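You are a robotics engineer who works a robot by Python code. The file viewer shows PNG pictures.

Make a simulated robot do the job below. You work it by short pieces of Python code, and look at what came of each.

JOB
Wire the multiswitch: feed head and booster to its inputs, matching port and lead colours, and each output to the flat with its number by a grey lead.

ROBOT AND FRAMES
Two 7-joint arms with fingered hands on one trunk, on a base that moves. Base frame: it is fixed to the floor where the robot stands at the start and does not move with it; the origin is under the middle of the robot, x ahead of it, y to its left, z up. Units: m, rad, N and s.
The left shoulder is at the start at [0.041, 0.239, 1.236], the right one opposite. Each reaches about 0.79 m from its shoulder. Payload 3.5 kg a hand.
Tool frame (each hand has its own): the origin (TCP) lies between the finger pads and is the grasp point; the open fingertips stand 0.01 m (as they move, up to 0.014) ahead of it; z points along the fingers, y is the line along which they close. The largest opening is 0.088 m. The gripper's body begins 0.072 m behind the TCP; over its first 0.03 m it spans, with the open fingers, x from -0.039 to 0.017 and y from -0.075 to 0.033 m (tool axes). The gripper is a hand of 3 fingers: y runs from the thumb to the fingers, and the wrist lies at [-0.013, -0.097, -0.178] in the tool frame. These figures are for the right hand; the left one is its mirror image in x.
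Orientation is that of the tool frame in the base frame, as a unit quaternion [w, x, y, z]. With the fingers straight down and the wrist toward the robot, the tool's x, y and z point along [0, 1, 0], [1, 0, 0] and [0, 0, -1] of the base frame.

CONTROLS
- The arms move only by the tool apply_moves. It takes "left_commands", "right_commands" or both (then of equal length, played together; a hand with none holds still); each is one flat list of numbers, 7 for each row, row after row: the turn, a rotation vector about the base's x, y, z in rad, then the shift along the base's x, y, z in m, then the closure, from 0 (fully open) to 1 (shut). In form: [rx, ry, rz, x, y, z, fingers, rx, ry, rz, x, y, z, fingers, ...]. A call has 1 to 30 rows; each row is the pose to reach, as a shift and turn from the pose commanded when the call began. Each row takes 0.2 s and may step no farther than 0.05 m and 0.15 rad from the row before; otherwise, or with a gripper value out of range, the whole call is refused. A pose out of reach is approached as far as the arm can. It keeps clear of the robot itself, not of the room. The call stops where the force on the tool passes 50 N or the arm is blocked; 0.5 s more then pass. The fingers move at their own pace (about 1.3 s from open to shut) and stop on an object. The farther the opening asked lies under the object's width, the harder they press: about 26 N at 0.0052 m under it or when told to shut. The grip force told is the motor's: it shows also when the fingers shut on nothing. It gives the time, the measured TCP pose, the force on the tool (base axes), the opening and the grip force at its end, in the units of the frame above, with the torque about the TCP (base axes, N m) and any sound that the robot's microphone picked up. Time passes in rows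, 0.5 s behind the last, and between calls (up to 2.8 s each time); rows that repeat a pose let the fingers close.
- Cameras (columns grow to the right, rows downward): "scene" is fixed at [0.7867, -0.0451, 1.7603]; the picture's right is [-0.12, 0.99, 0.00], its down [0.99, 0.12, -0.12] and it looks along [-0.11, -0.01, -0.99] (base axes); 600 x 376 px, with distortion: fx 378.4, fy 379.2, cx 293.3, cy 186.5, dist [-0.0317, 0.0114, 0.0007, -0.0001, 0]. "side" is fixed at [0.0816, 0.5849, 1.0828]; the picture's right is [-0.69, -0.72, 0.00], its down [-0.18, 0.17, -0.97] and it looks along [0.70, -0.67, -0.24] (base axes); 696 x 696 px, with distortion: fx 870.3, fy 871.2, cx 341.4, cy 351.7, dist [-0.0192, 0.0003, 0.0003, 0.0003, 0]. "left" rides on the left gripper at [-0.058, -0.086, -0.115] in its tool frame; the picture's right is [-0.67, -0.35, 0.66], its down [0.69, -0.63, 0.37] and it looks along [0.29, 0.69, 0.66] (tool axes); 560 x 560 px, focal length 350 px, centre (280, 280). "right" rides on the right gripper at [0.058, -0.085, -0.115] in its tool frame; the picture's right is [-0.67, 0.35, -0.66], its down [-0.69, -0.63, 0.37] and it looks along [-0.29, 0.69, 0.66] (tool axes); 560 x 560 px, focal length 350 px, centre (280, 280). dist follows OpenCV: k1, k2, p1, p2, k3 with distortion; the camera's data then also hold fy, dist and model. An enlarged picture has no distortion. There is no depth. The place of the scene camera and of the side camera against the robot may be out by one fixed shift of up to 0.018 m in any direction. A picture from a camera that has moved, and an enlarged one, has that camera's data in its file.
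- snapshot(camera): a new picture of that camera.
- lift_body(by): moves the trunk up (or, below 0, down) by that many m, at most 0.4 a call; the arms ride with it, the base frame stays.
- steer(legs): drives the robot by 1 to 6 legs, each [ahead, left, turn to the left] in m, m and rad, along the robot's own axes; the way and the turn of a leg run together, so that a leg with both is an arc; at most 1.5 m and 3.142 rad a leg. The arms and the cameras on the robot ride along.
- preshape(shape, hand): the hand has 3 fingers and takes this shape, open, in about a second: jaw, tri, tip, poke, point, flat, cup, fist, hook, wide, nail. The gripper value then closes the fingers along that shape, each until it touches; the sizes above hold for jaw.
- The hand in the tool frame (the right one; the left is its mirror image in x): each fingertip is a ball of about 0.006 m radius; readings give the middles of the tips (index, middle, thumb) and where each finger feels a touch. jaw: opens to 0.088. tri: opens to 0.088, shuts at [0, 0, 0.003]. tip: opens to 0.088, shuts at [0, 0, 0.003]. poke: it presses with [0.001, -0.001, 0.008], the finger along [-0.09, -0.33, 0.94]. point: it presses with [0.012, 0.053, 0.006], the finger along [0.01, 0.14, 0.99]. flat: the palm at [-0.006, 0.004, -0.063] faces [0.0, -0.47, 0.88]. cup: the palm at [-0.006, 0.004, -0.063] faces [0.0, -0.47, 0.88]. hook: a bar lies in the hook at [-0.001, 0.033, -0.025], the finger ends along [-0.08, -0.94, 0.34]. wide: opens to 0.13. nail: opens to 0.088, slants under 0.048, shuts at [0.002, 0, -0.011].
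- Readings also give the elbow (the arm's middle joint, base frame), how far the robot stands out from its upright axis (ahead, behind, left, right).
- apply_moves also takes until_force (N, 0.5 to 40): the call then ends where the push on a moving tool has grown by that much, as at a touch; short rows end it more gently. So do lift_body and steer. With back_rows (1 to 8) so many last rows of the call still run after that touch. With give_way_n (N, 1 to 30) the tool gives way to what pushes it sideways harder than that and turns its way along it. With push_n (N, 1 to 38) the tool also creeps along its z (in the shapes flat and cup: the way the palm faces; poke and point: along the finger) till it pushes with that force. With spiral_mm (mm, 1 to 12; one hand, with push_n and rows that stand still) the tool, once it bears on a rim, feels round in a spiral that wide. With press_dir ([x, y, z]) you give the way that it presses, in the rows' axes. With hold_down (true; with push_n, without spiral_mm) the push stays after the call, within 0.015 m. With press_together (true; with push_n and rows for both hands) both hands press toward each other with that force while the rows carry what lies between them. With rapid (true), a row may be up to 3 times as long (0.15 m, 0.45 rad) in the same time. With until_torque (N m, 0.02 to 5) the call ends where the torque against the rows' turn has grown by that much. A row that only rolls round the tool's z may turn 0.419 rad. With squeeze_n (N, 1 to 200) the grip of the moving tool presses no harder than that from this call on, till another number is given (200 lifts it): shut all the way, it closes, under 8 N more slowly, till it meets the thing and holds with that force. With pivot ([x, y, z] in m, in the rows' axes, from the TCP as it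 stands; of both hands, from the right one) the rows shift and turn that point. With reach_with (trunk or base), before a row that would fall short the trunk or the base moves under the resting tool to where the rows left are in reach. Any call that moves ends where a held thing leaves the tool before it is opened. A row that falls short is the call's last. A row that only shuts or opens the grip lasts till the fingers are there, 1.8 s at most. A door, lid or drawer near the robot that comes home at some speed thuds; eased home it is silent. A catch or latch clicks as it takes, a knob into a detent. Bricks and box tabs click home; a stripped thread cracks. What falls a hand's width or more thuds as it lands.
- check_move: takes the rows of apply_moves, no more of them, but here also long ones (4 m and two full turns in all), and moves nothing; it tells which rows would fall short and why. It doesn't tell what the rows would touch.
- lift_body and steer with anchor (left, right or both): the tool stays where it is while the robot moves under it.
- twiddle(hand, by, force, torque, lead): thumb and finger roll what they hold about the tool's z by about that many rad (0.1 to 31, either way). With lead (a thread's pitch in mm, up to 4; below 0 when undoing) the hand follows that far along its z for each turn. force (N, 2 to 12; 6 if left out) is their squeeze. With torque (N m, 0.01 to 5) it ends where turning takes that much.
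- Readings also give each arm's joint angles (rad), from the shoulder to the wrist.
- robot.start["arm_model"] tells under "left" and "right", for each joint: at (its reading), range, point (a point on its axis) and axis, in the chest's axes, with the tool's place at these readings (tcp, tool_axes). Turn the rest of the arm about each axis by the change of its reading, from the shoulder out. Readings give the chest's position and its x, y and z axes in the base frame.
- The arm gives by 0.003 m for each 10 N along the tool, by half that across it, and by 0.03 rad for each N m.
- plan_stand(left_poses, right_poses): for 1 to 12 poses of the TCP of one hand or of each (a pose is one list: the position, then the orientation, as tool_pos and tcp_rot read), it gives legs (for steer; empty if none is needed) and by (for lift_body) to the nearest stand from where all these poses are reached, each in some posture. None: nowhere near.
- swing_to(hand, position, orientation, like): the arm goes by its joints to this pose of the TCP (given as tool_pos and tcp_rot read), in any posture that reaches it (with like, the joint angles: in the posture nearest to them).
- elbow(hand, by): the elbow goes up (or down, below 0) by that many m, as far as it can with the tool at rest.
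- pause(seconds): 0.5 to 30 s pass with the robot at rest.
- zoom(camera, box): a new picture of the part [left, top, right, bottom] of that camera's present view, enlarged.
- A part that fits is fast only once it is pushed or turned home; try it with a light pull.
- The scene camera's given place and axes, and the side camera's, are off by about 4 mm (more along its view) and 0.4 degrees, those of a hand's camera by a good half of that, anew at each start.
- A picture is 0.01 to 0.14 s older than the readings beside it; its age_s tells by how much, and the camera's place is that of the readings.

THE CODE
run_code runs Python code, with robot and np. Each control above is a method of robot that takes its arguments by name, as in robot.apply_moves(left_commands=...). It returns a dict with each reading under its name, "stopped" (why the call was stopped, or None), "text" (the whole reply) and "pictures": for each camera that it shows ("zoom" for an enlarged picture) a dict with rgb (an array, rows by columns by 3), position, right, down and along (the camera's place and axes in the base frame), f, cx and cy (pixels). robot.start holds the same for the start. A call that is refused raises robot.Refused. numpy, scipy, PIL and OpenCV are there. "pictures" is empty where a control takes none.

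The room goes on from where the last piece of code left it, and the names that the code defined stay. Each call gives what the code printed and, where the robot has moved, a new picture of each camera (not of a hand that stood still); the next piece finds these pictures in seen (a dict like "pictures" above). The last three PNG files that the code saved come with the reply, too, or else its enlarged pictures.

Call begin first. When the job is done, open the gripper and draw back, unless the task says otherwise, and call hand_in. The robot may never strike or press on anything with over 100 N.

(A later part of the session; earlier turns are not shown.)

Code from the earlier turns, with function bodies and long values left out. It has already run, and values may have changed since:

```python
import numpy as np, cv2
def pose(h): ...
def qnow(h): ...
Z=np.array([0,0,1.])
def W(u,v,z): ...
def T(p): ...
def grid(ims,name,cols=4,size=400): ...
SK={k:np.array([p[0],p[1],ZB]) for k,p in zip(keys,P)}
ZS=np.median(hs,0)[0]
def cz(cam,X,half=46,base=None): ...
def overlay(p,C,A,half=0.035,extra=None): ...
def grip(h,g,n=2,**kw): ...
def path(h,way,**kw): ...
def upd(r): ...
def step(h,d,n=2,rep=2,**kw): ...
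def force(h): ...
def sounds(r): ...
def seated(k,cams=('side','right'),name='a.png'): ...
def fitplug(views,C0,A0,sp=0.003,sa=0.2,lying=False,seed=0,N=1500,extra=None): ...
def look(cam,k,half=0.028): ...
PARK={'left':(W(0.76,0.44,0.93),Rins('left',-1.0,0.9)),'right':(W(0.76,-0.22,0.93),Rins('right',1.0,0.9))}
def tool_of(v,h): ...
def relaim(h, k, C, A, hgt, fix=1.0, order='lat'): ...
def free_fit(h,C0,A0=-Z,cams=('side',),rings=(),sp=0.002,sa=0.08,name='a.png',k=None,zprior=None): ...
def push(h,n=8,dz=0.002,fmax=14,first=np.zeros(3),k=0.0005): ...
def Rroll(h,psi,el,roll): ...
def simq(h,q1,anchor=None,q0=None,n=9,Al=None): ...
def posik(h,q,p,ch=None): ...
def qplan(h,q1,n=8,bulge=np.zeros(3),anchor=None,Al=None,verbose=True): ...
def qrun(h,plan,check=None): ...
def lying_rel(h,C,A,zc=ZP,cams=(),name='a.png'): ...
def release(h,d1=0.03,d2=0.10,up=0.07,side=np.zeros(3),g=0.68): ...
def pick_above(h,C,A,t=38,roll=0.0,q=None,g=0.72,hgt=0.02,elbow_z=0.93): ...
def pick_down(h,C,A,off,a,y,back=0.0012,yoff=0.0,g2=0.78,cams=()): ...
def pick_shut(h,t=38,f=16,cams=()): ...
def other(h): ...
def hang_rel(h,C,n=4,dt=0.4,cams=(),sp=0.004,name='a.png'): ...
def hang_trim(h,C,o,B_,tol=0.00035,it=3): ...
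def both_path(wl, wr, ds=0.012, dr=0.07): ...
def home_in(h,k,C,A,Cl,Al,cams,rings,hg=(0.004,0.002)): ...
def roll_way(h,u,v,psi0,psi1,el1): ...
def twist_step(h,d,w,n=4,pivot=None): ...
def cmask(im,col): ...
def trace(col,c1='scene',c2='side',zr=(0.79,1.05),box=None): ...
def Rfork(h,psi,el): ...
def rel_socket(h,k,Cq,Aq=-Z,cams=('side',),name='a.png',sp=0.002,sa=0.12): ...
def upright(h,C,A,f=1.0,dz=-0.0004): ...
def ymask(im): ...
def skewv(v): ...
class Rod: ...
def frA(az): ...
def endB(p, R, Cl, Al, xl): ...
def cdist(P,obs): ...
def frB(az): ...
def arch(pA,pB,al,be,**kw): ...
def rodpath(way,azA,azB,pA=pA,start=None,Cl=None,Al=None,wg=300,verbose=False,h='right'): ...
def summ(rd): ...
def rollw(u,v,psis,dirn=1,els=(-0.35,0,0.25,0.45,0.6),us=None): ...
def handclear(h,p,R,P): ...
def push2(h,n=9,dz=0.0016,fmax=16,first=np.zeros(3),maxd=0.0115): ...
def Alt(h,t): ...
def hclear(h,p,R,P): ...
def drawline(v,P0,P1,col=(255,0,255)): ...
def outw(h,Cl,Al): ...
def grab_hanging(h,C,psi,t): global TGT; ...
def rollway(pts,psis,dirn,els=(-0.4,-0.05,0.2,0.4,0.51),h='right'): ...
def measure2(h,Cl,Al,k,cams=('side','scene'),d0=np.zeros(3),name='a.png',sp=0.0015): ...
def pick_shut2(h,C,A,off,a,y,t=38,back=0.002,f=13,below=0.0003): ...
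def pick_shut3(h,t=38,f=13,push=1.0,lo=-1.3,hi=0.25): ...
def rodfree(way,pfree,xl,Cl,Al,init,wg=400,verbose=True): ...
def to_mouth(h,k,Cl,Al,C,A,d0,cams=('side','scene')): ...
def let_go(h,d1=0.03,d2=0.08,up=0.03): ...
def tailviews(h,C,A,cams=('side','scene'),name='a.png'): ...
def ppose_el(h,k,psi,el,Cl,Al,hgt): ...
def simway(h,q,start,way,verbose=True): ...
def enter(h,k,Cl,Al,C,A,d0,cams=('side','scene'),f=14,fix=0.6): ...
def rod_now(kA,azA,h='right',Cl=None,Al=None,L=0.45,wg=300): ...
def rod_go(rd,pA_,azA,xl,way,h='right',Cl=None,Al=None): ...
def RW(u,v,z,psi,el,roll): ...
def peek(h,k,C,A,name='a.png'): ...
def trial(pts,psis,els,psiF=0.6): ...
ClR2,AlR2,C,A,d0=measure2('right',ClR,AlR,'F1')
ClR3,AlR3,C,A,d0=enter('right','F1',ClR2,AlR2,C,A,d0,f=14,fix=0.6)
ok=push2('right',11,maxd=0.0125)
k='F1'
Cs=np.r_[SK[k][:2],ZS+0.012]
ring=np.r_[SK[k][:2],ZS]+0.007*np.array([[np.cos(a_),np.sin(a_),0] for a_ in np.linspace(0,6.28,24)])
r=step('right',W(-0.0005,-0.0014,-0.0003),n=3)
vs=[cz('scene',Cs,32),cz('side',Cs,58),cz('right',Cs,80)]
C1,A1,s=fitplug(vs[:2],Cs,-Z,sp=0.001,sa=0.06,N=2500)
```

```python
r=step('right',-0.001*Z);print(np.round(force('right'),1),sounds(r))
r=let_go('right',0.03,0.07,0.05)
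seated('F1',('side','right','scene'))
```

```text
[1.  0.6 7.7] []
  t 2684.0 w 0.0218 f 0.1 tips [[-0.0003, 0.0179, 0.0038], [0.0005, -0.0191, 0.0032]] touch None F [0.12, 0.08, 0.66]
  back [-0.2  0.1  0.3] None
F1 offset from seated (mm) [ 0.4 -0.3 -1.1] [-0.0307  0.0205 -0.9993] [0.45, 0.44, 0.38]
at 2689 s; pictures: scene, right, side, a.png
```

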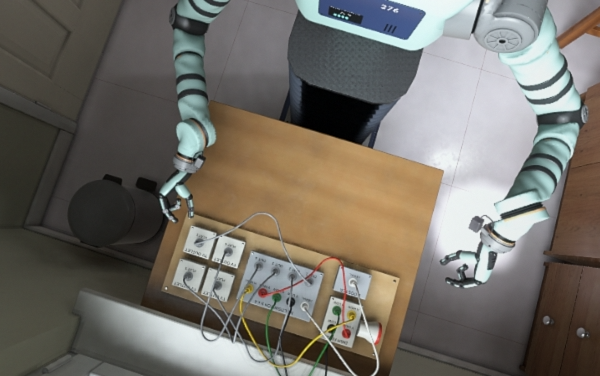

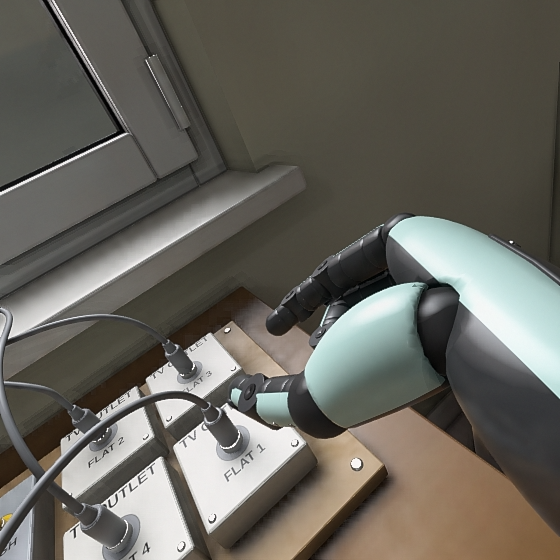

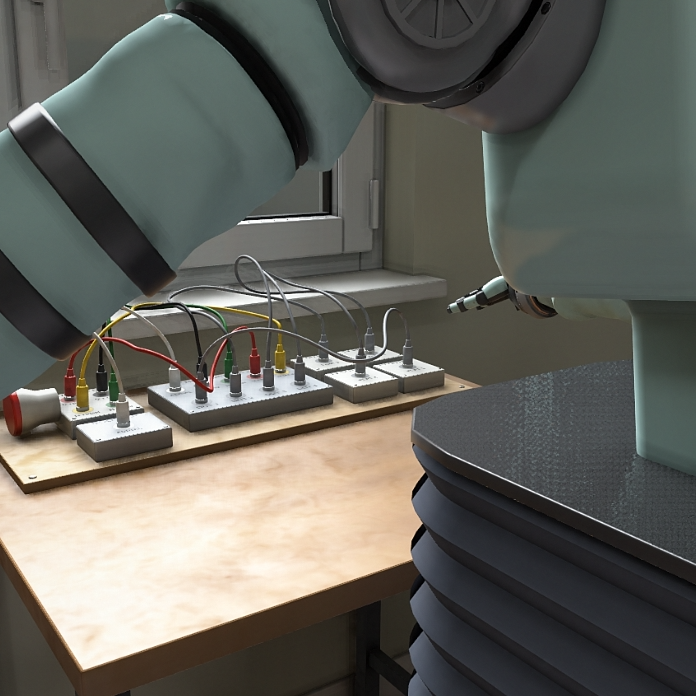

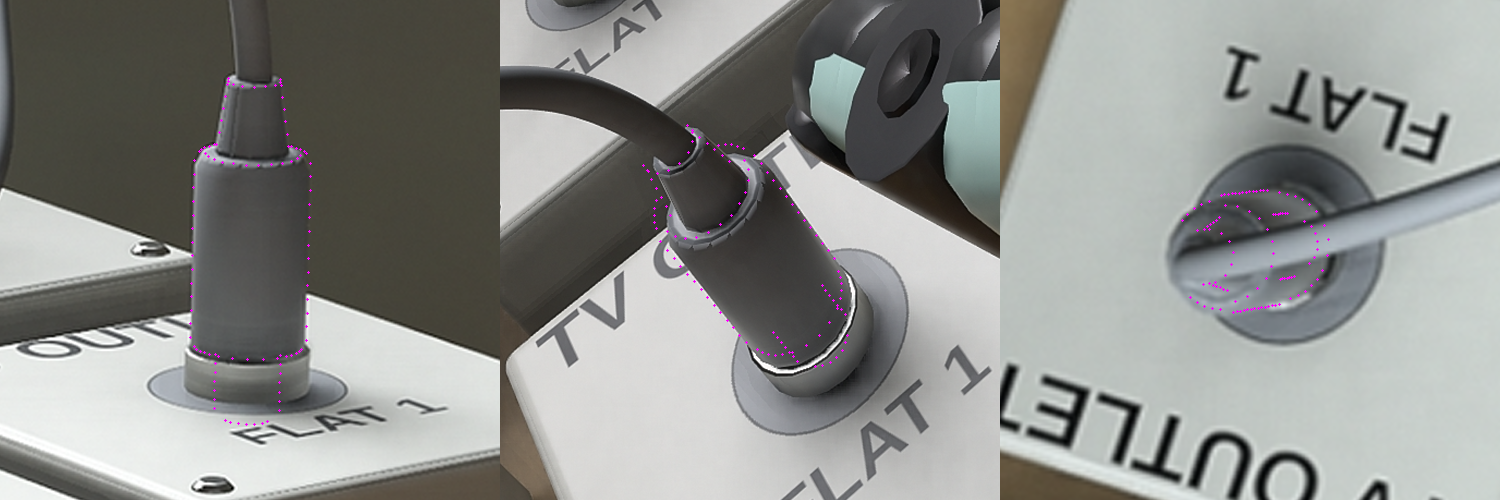

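```python
p,R=pose('right');print(T(p),T(PARK['right'][0]))
r=path('right',[(p+W(-0.04,-0.04,0.07),R)],ds=0.015,until_force=4);print(r['stopped'],np.round(force('right'),1),np.round(qnow('right'),2))
print(list(SK))
ks=list(SK)
ims=[]
for k in ks:
    im=look('side',k,0.028).copy();cv2.putText(im,k,(8,40),cv2.FONT_HERSHEY_SIMPLEX,1.3,(255,120,0),3);ims.append(im)
grid(ims,'a.png',6,310)
a=robot.zoom(camera='scene',box=[160,195,400,376])['pictures']['zoom']['rgb']
from PIL import Image
Image.fromarray(a).resize((1400,int(1400*a.shape[0]/a.shape[1])),Image.LANCZOS).rotate(180).save('b.png')
```

```text
[ 0.8236 -0.1685  0.8483] [ 0.76 -0.22  0.93]
None [ 0.8 -0.4  0.2] [ 0.14  0.84 -0.17  2.1   0.23 -0.96  2.47]
['F1', 'F4', 'F3', 'F2', 'O4', 'O3', 'O2', 'O1', 'Myel', 'Mred', 'Mgrn', 'Mblk', 'Mwht', 'Bwht', 'Dgrn', 'Dyel', 'Dblk', 'Dred']
at 2693 s; pictures: scene, right, side, a.png, b.png
```

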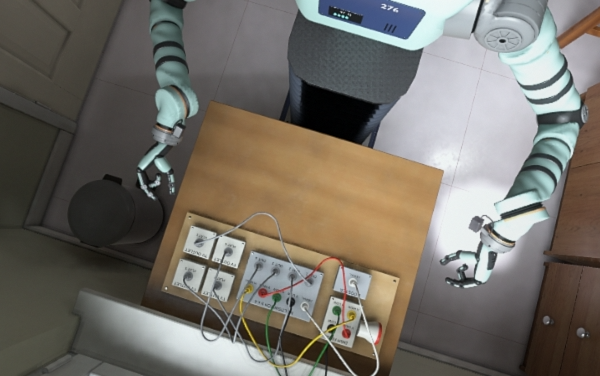

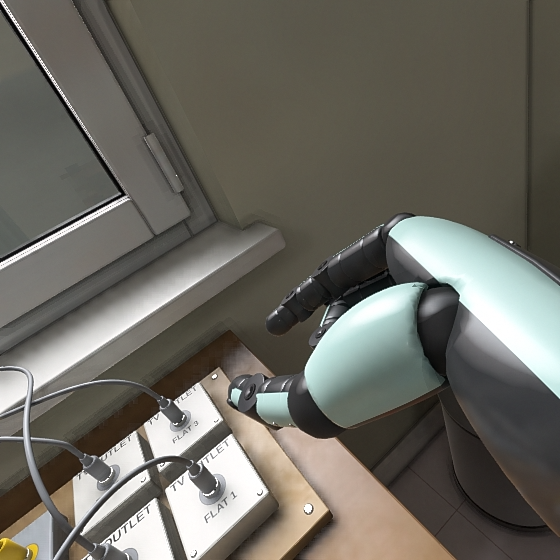

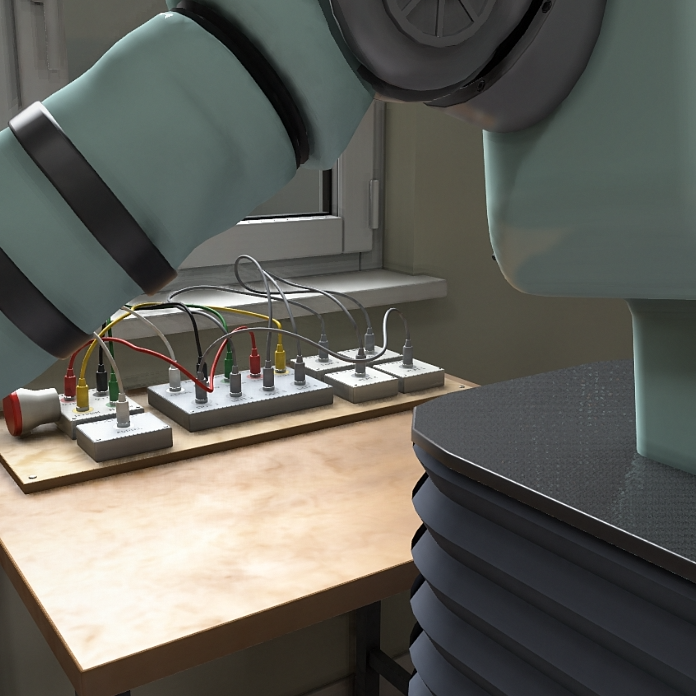

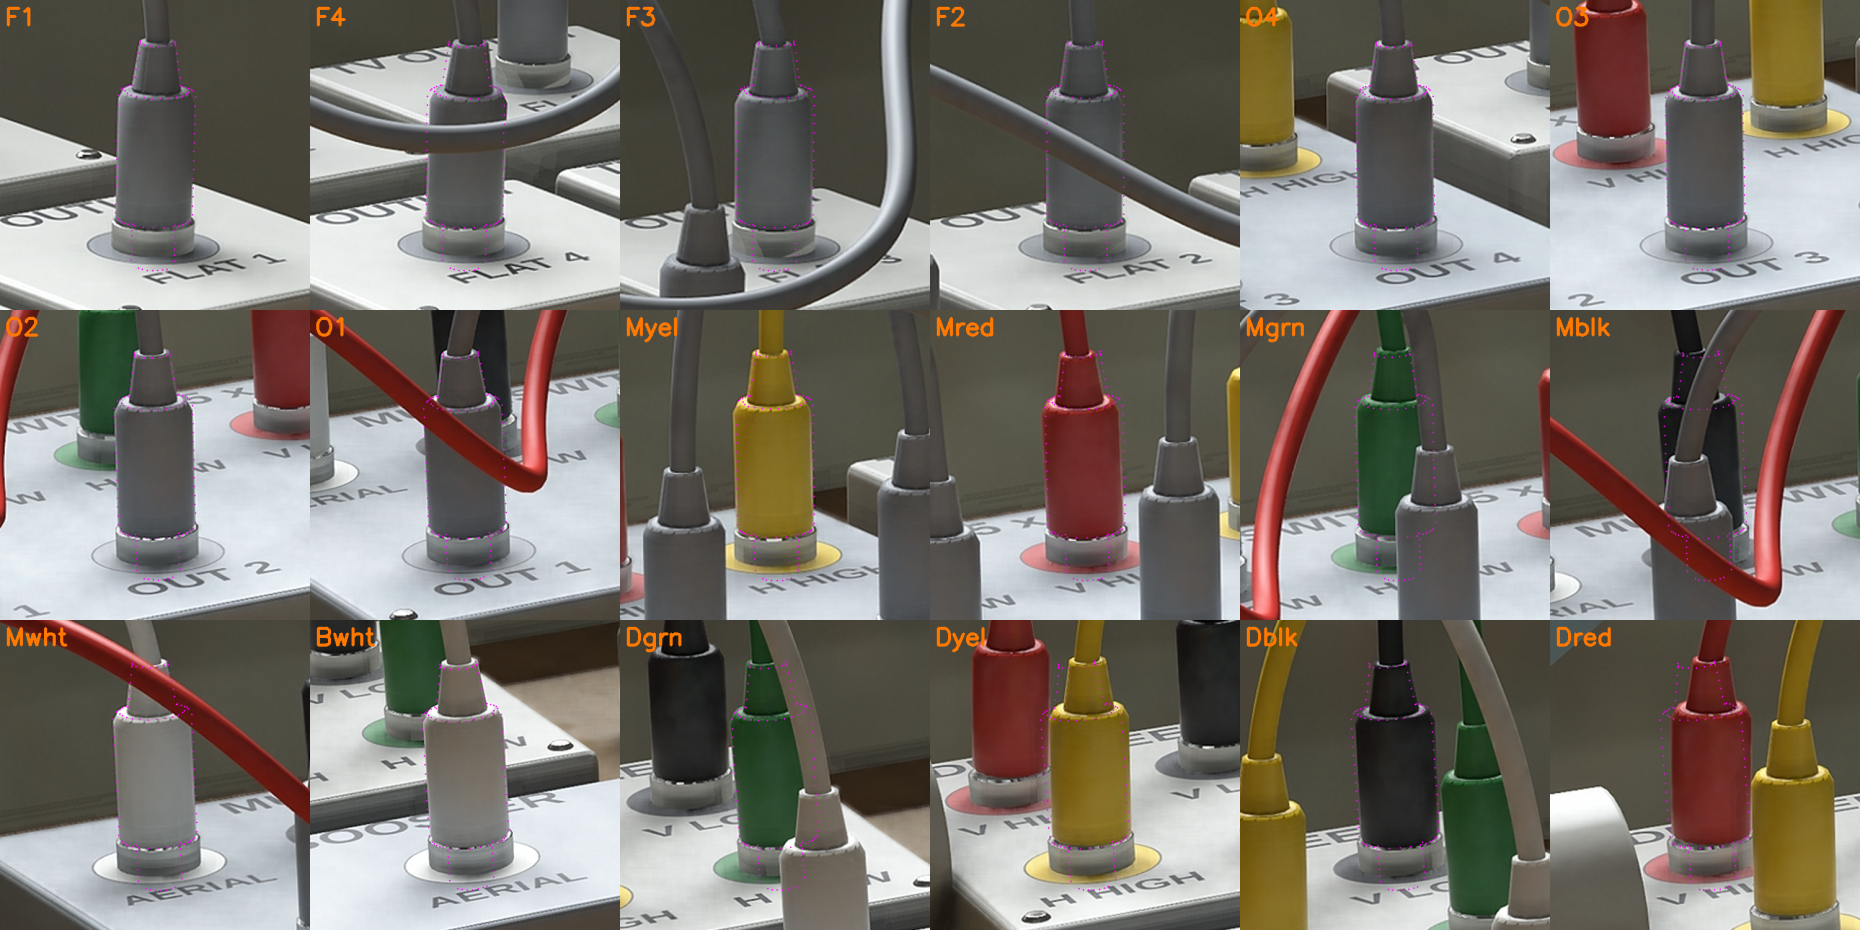

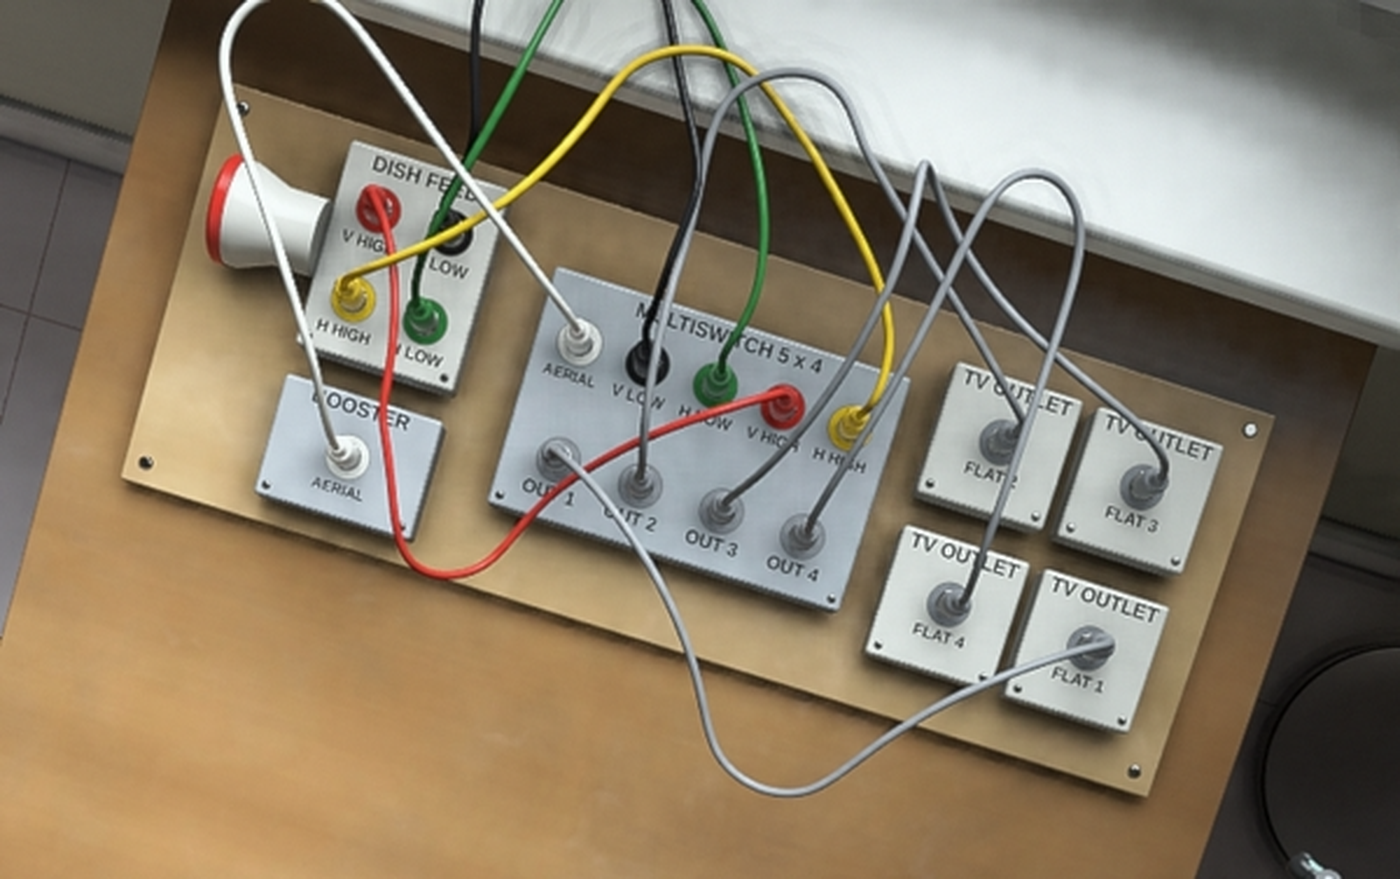

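```python
grip('left',0.0,6,squeeze_n=200);grip('right',0.0,6,squeeze_n=200)
r=upd(robot.pause(seconds=8));print(sounds(r),np.round(force('left'),1),np.round(force('right'),1),r['left_gripper_width'],r['right_gripper_width'])
ims=[]
for k,c in [('Dred','side'),('Dred','left'),('Dred','scene'),('Mblk','side'),('Mblk','scene'),('Dblk','left')]:
    try:
        im=look(c,k,0.028).copy();cv2.putText(im,k+' '+c,(8,40),cv2.FONT_HERSHEY_SIMPLEX,1.1,(255,120,0),3);ims.append(im)
    except Exception as e: print(k,c,e)
grid(ims,'a.png',3,500)
for k in SK:
    Cs=np.r_[SK[k][:2],ZS+0.012];vw=[cz('side',Cs,58),cz('scene',Cs,50)]
    C,A,s=fitplug(vw,Cs,-Z,sp=0.001,sa=0.03,N=800);print(k,np.round(T(C-Cs)*1000,1),'lean %.1f'%np.degrees(np.arccos(-A[2])),s)
```

```text
[] [-0.  -0.   0.1] [-0.   0.  -0.1] 0.081 0.0828
F1 [ 0.5 -0.3 -0.7] lean 1.4 [0.48, 0.39]
F4 [ 0.1 -0.3 -0.6] lean 1.9 [0.51, 0.37]
F3 [-0.2  0.9 -0.3] lean 1.7 [0.48, 0.38]
F2 [-1.1  0.8  0.1] lean 3.8 [0.49, 0.36]
O4 [-2.5  1.3  0.5] lean 0.7 [0.56, 0.39]
O3 [-1.1  0.8  0.4] lean 1.9 [0.66, 0.37]
O2 [ 0.5 -0.2  0.2] lean 4.0 [0.62, 0.38]
O1 [ 0.1 -0.1  0.3] lean 3.8 [0.58, 0.44]
Myel [-1.   1.1  0.5] lean 1.0 [0.65, 0.46]
Mred [-1.3  1.1  0.7] lean 5.6 [0.65, 0.4]
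Mgrn [-1.3  0.   0.7] lean 1.7 [0.36, 0.45]
Mblk [-0.1  1.1  0.2] lean 3.7 [0.43, 0.66]
Mwht [-0.1  0.3  0.1] lean 2.3 [0.43, 0.38]
Bwht [-0.1  0.1 -0.2] lean 2.2 [0.54, 0.36]
Dgrn [0.1 0.1 0.4] lean 0.4 [0.38, 0.43]
Dyel [-0.1 -1.   0.5] lean 2.5 [0.72, 0.34]
Dblk [ 0.1 -0.4  0.1] lean 2.2 [0.65, 0.21]
Dred [-1.  -0.7  0.9] lean 5.2 [0.69, 0.43]
at 2732 s; pictures: scene, right, left, side, a.png
```

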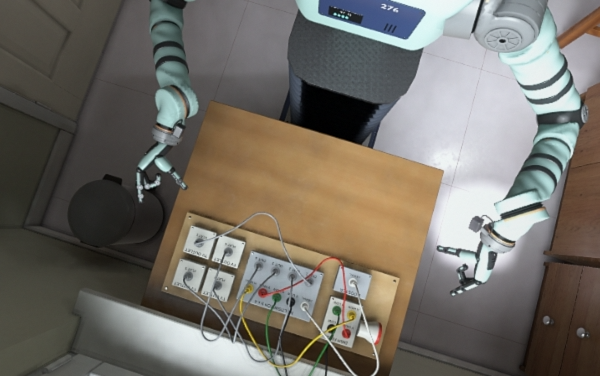

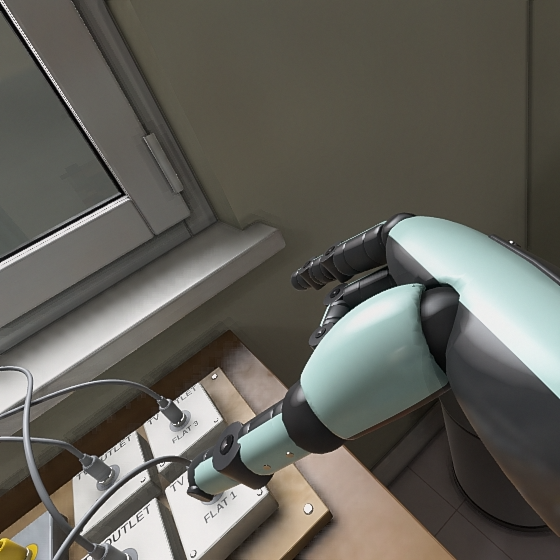

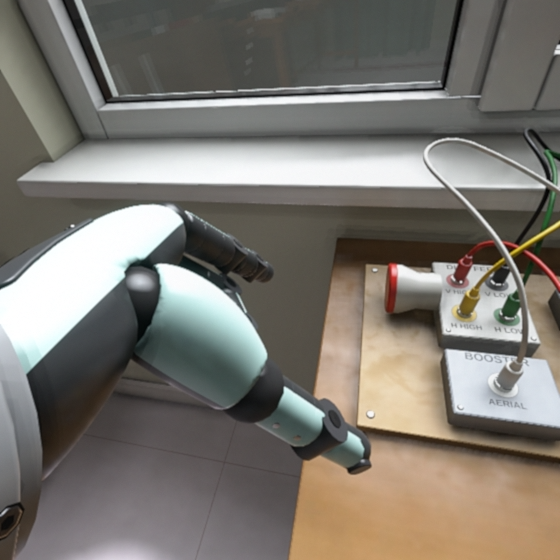

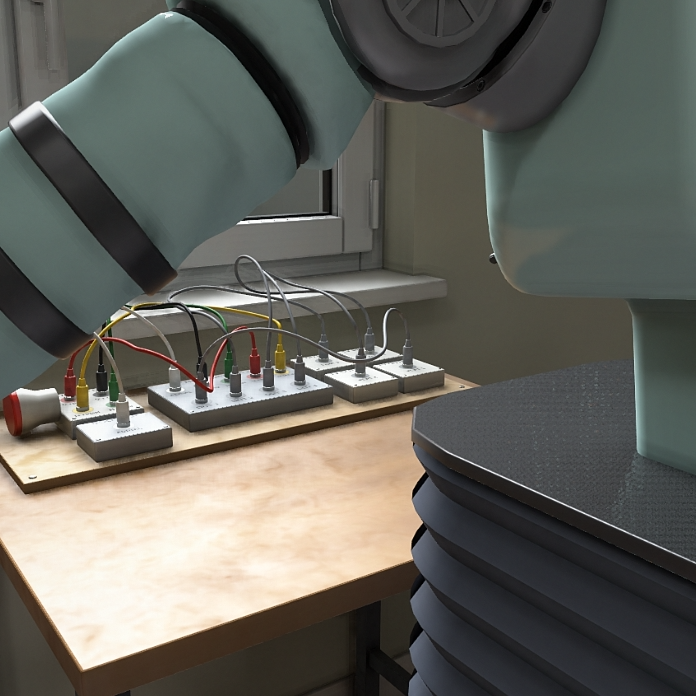

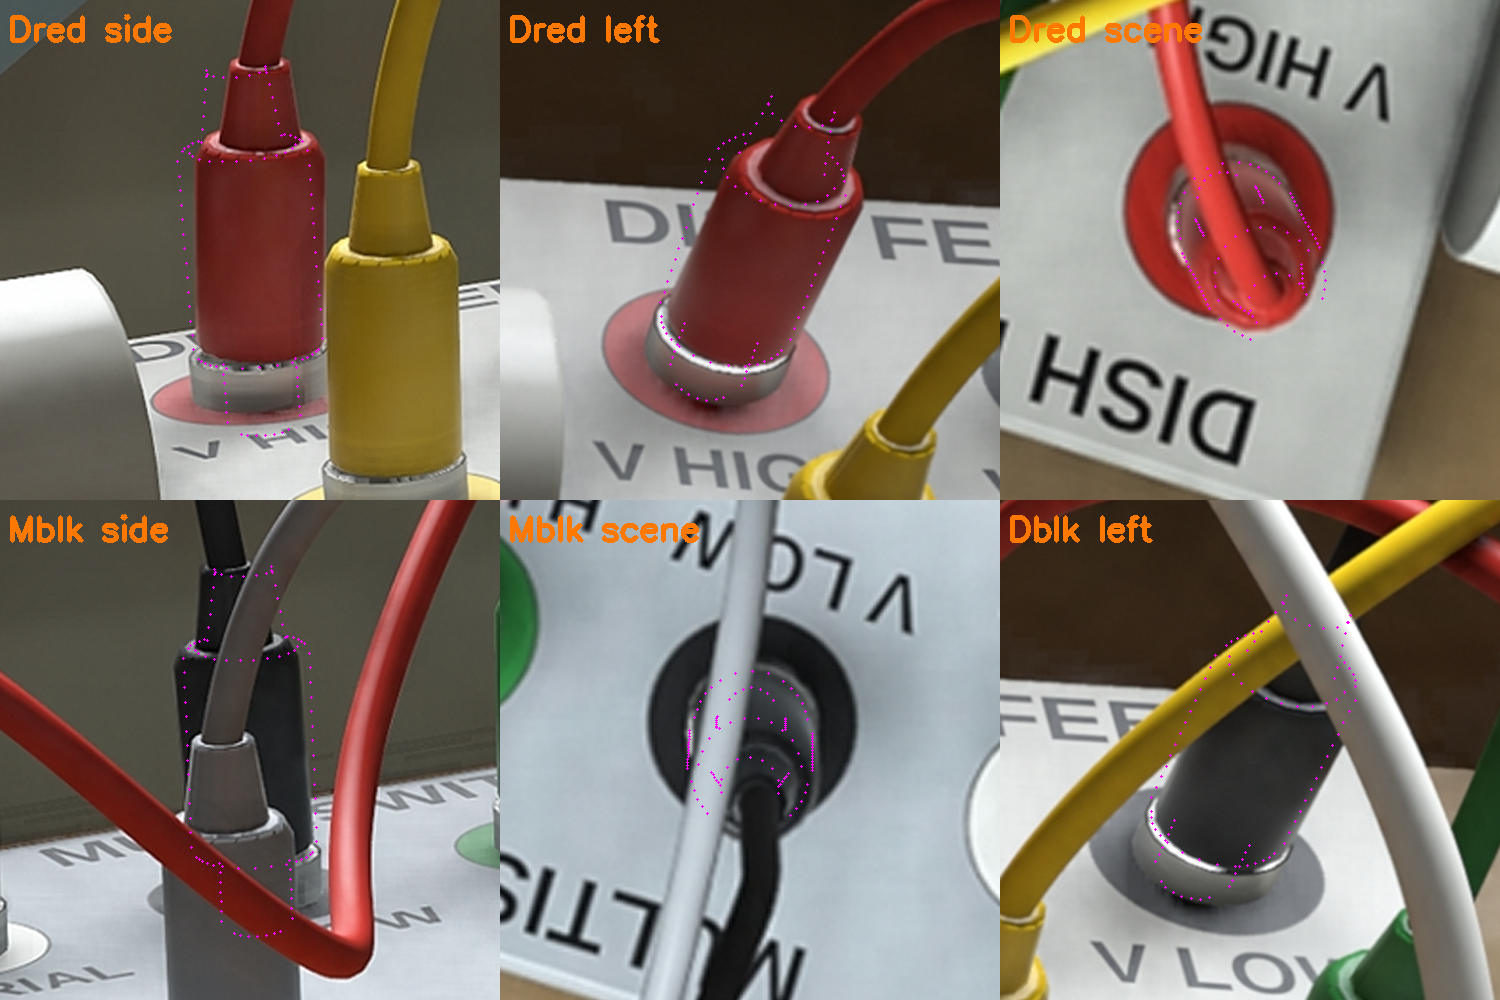

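Request:
hand_in()

```text
Handed in.
```

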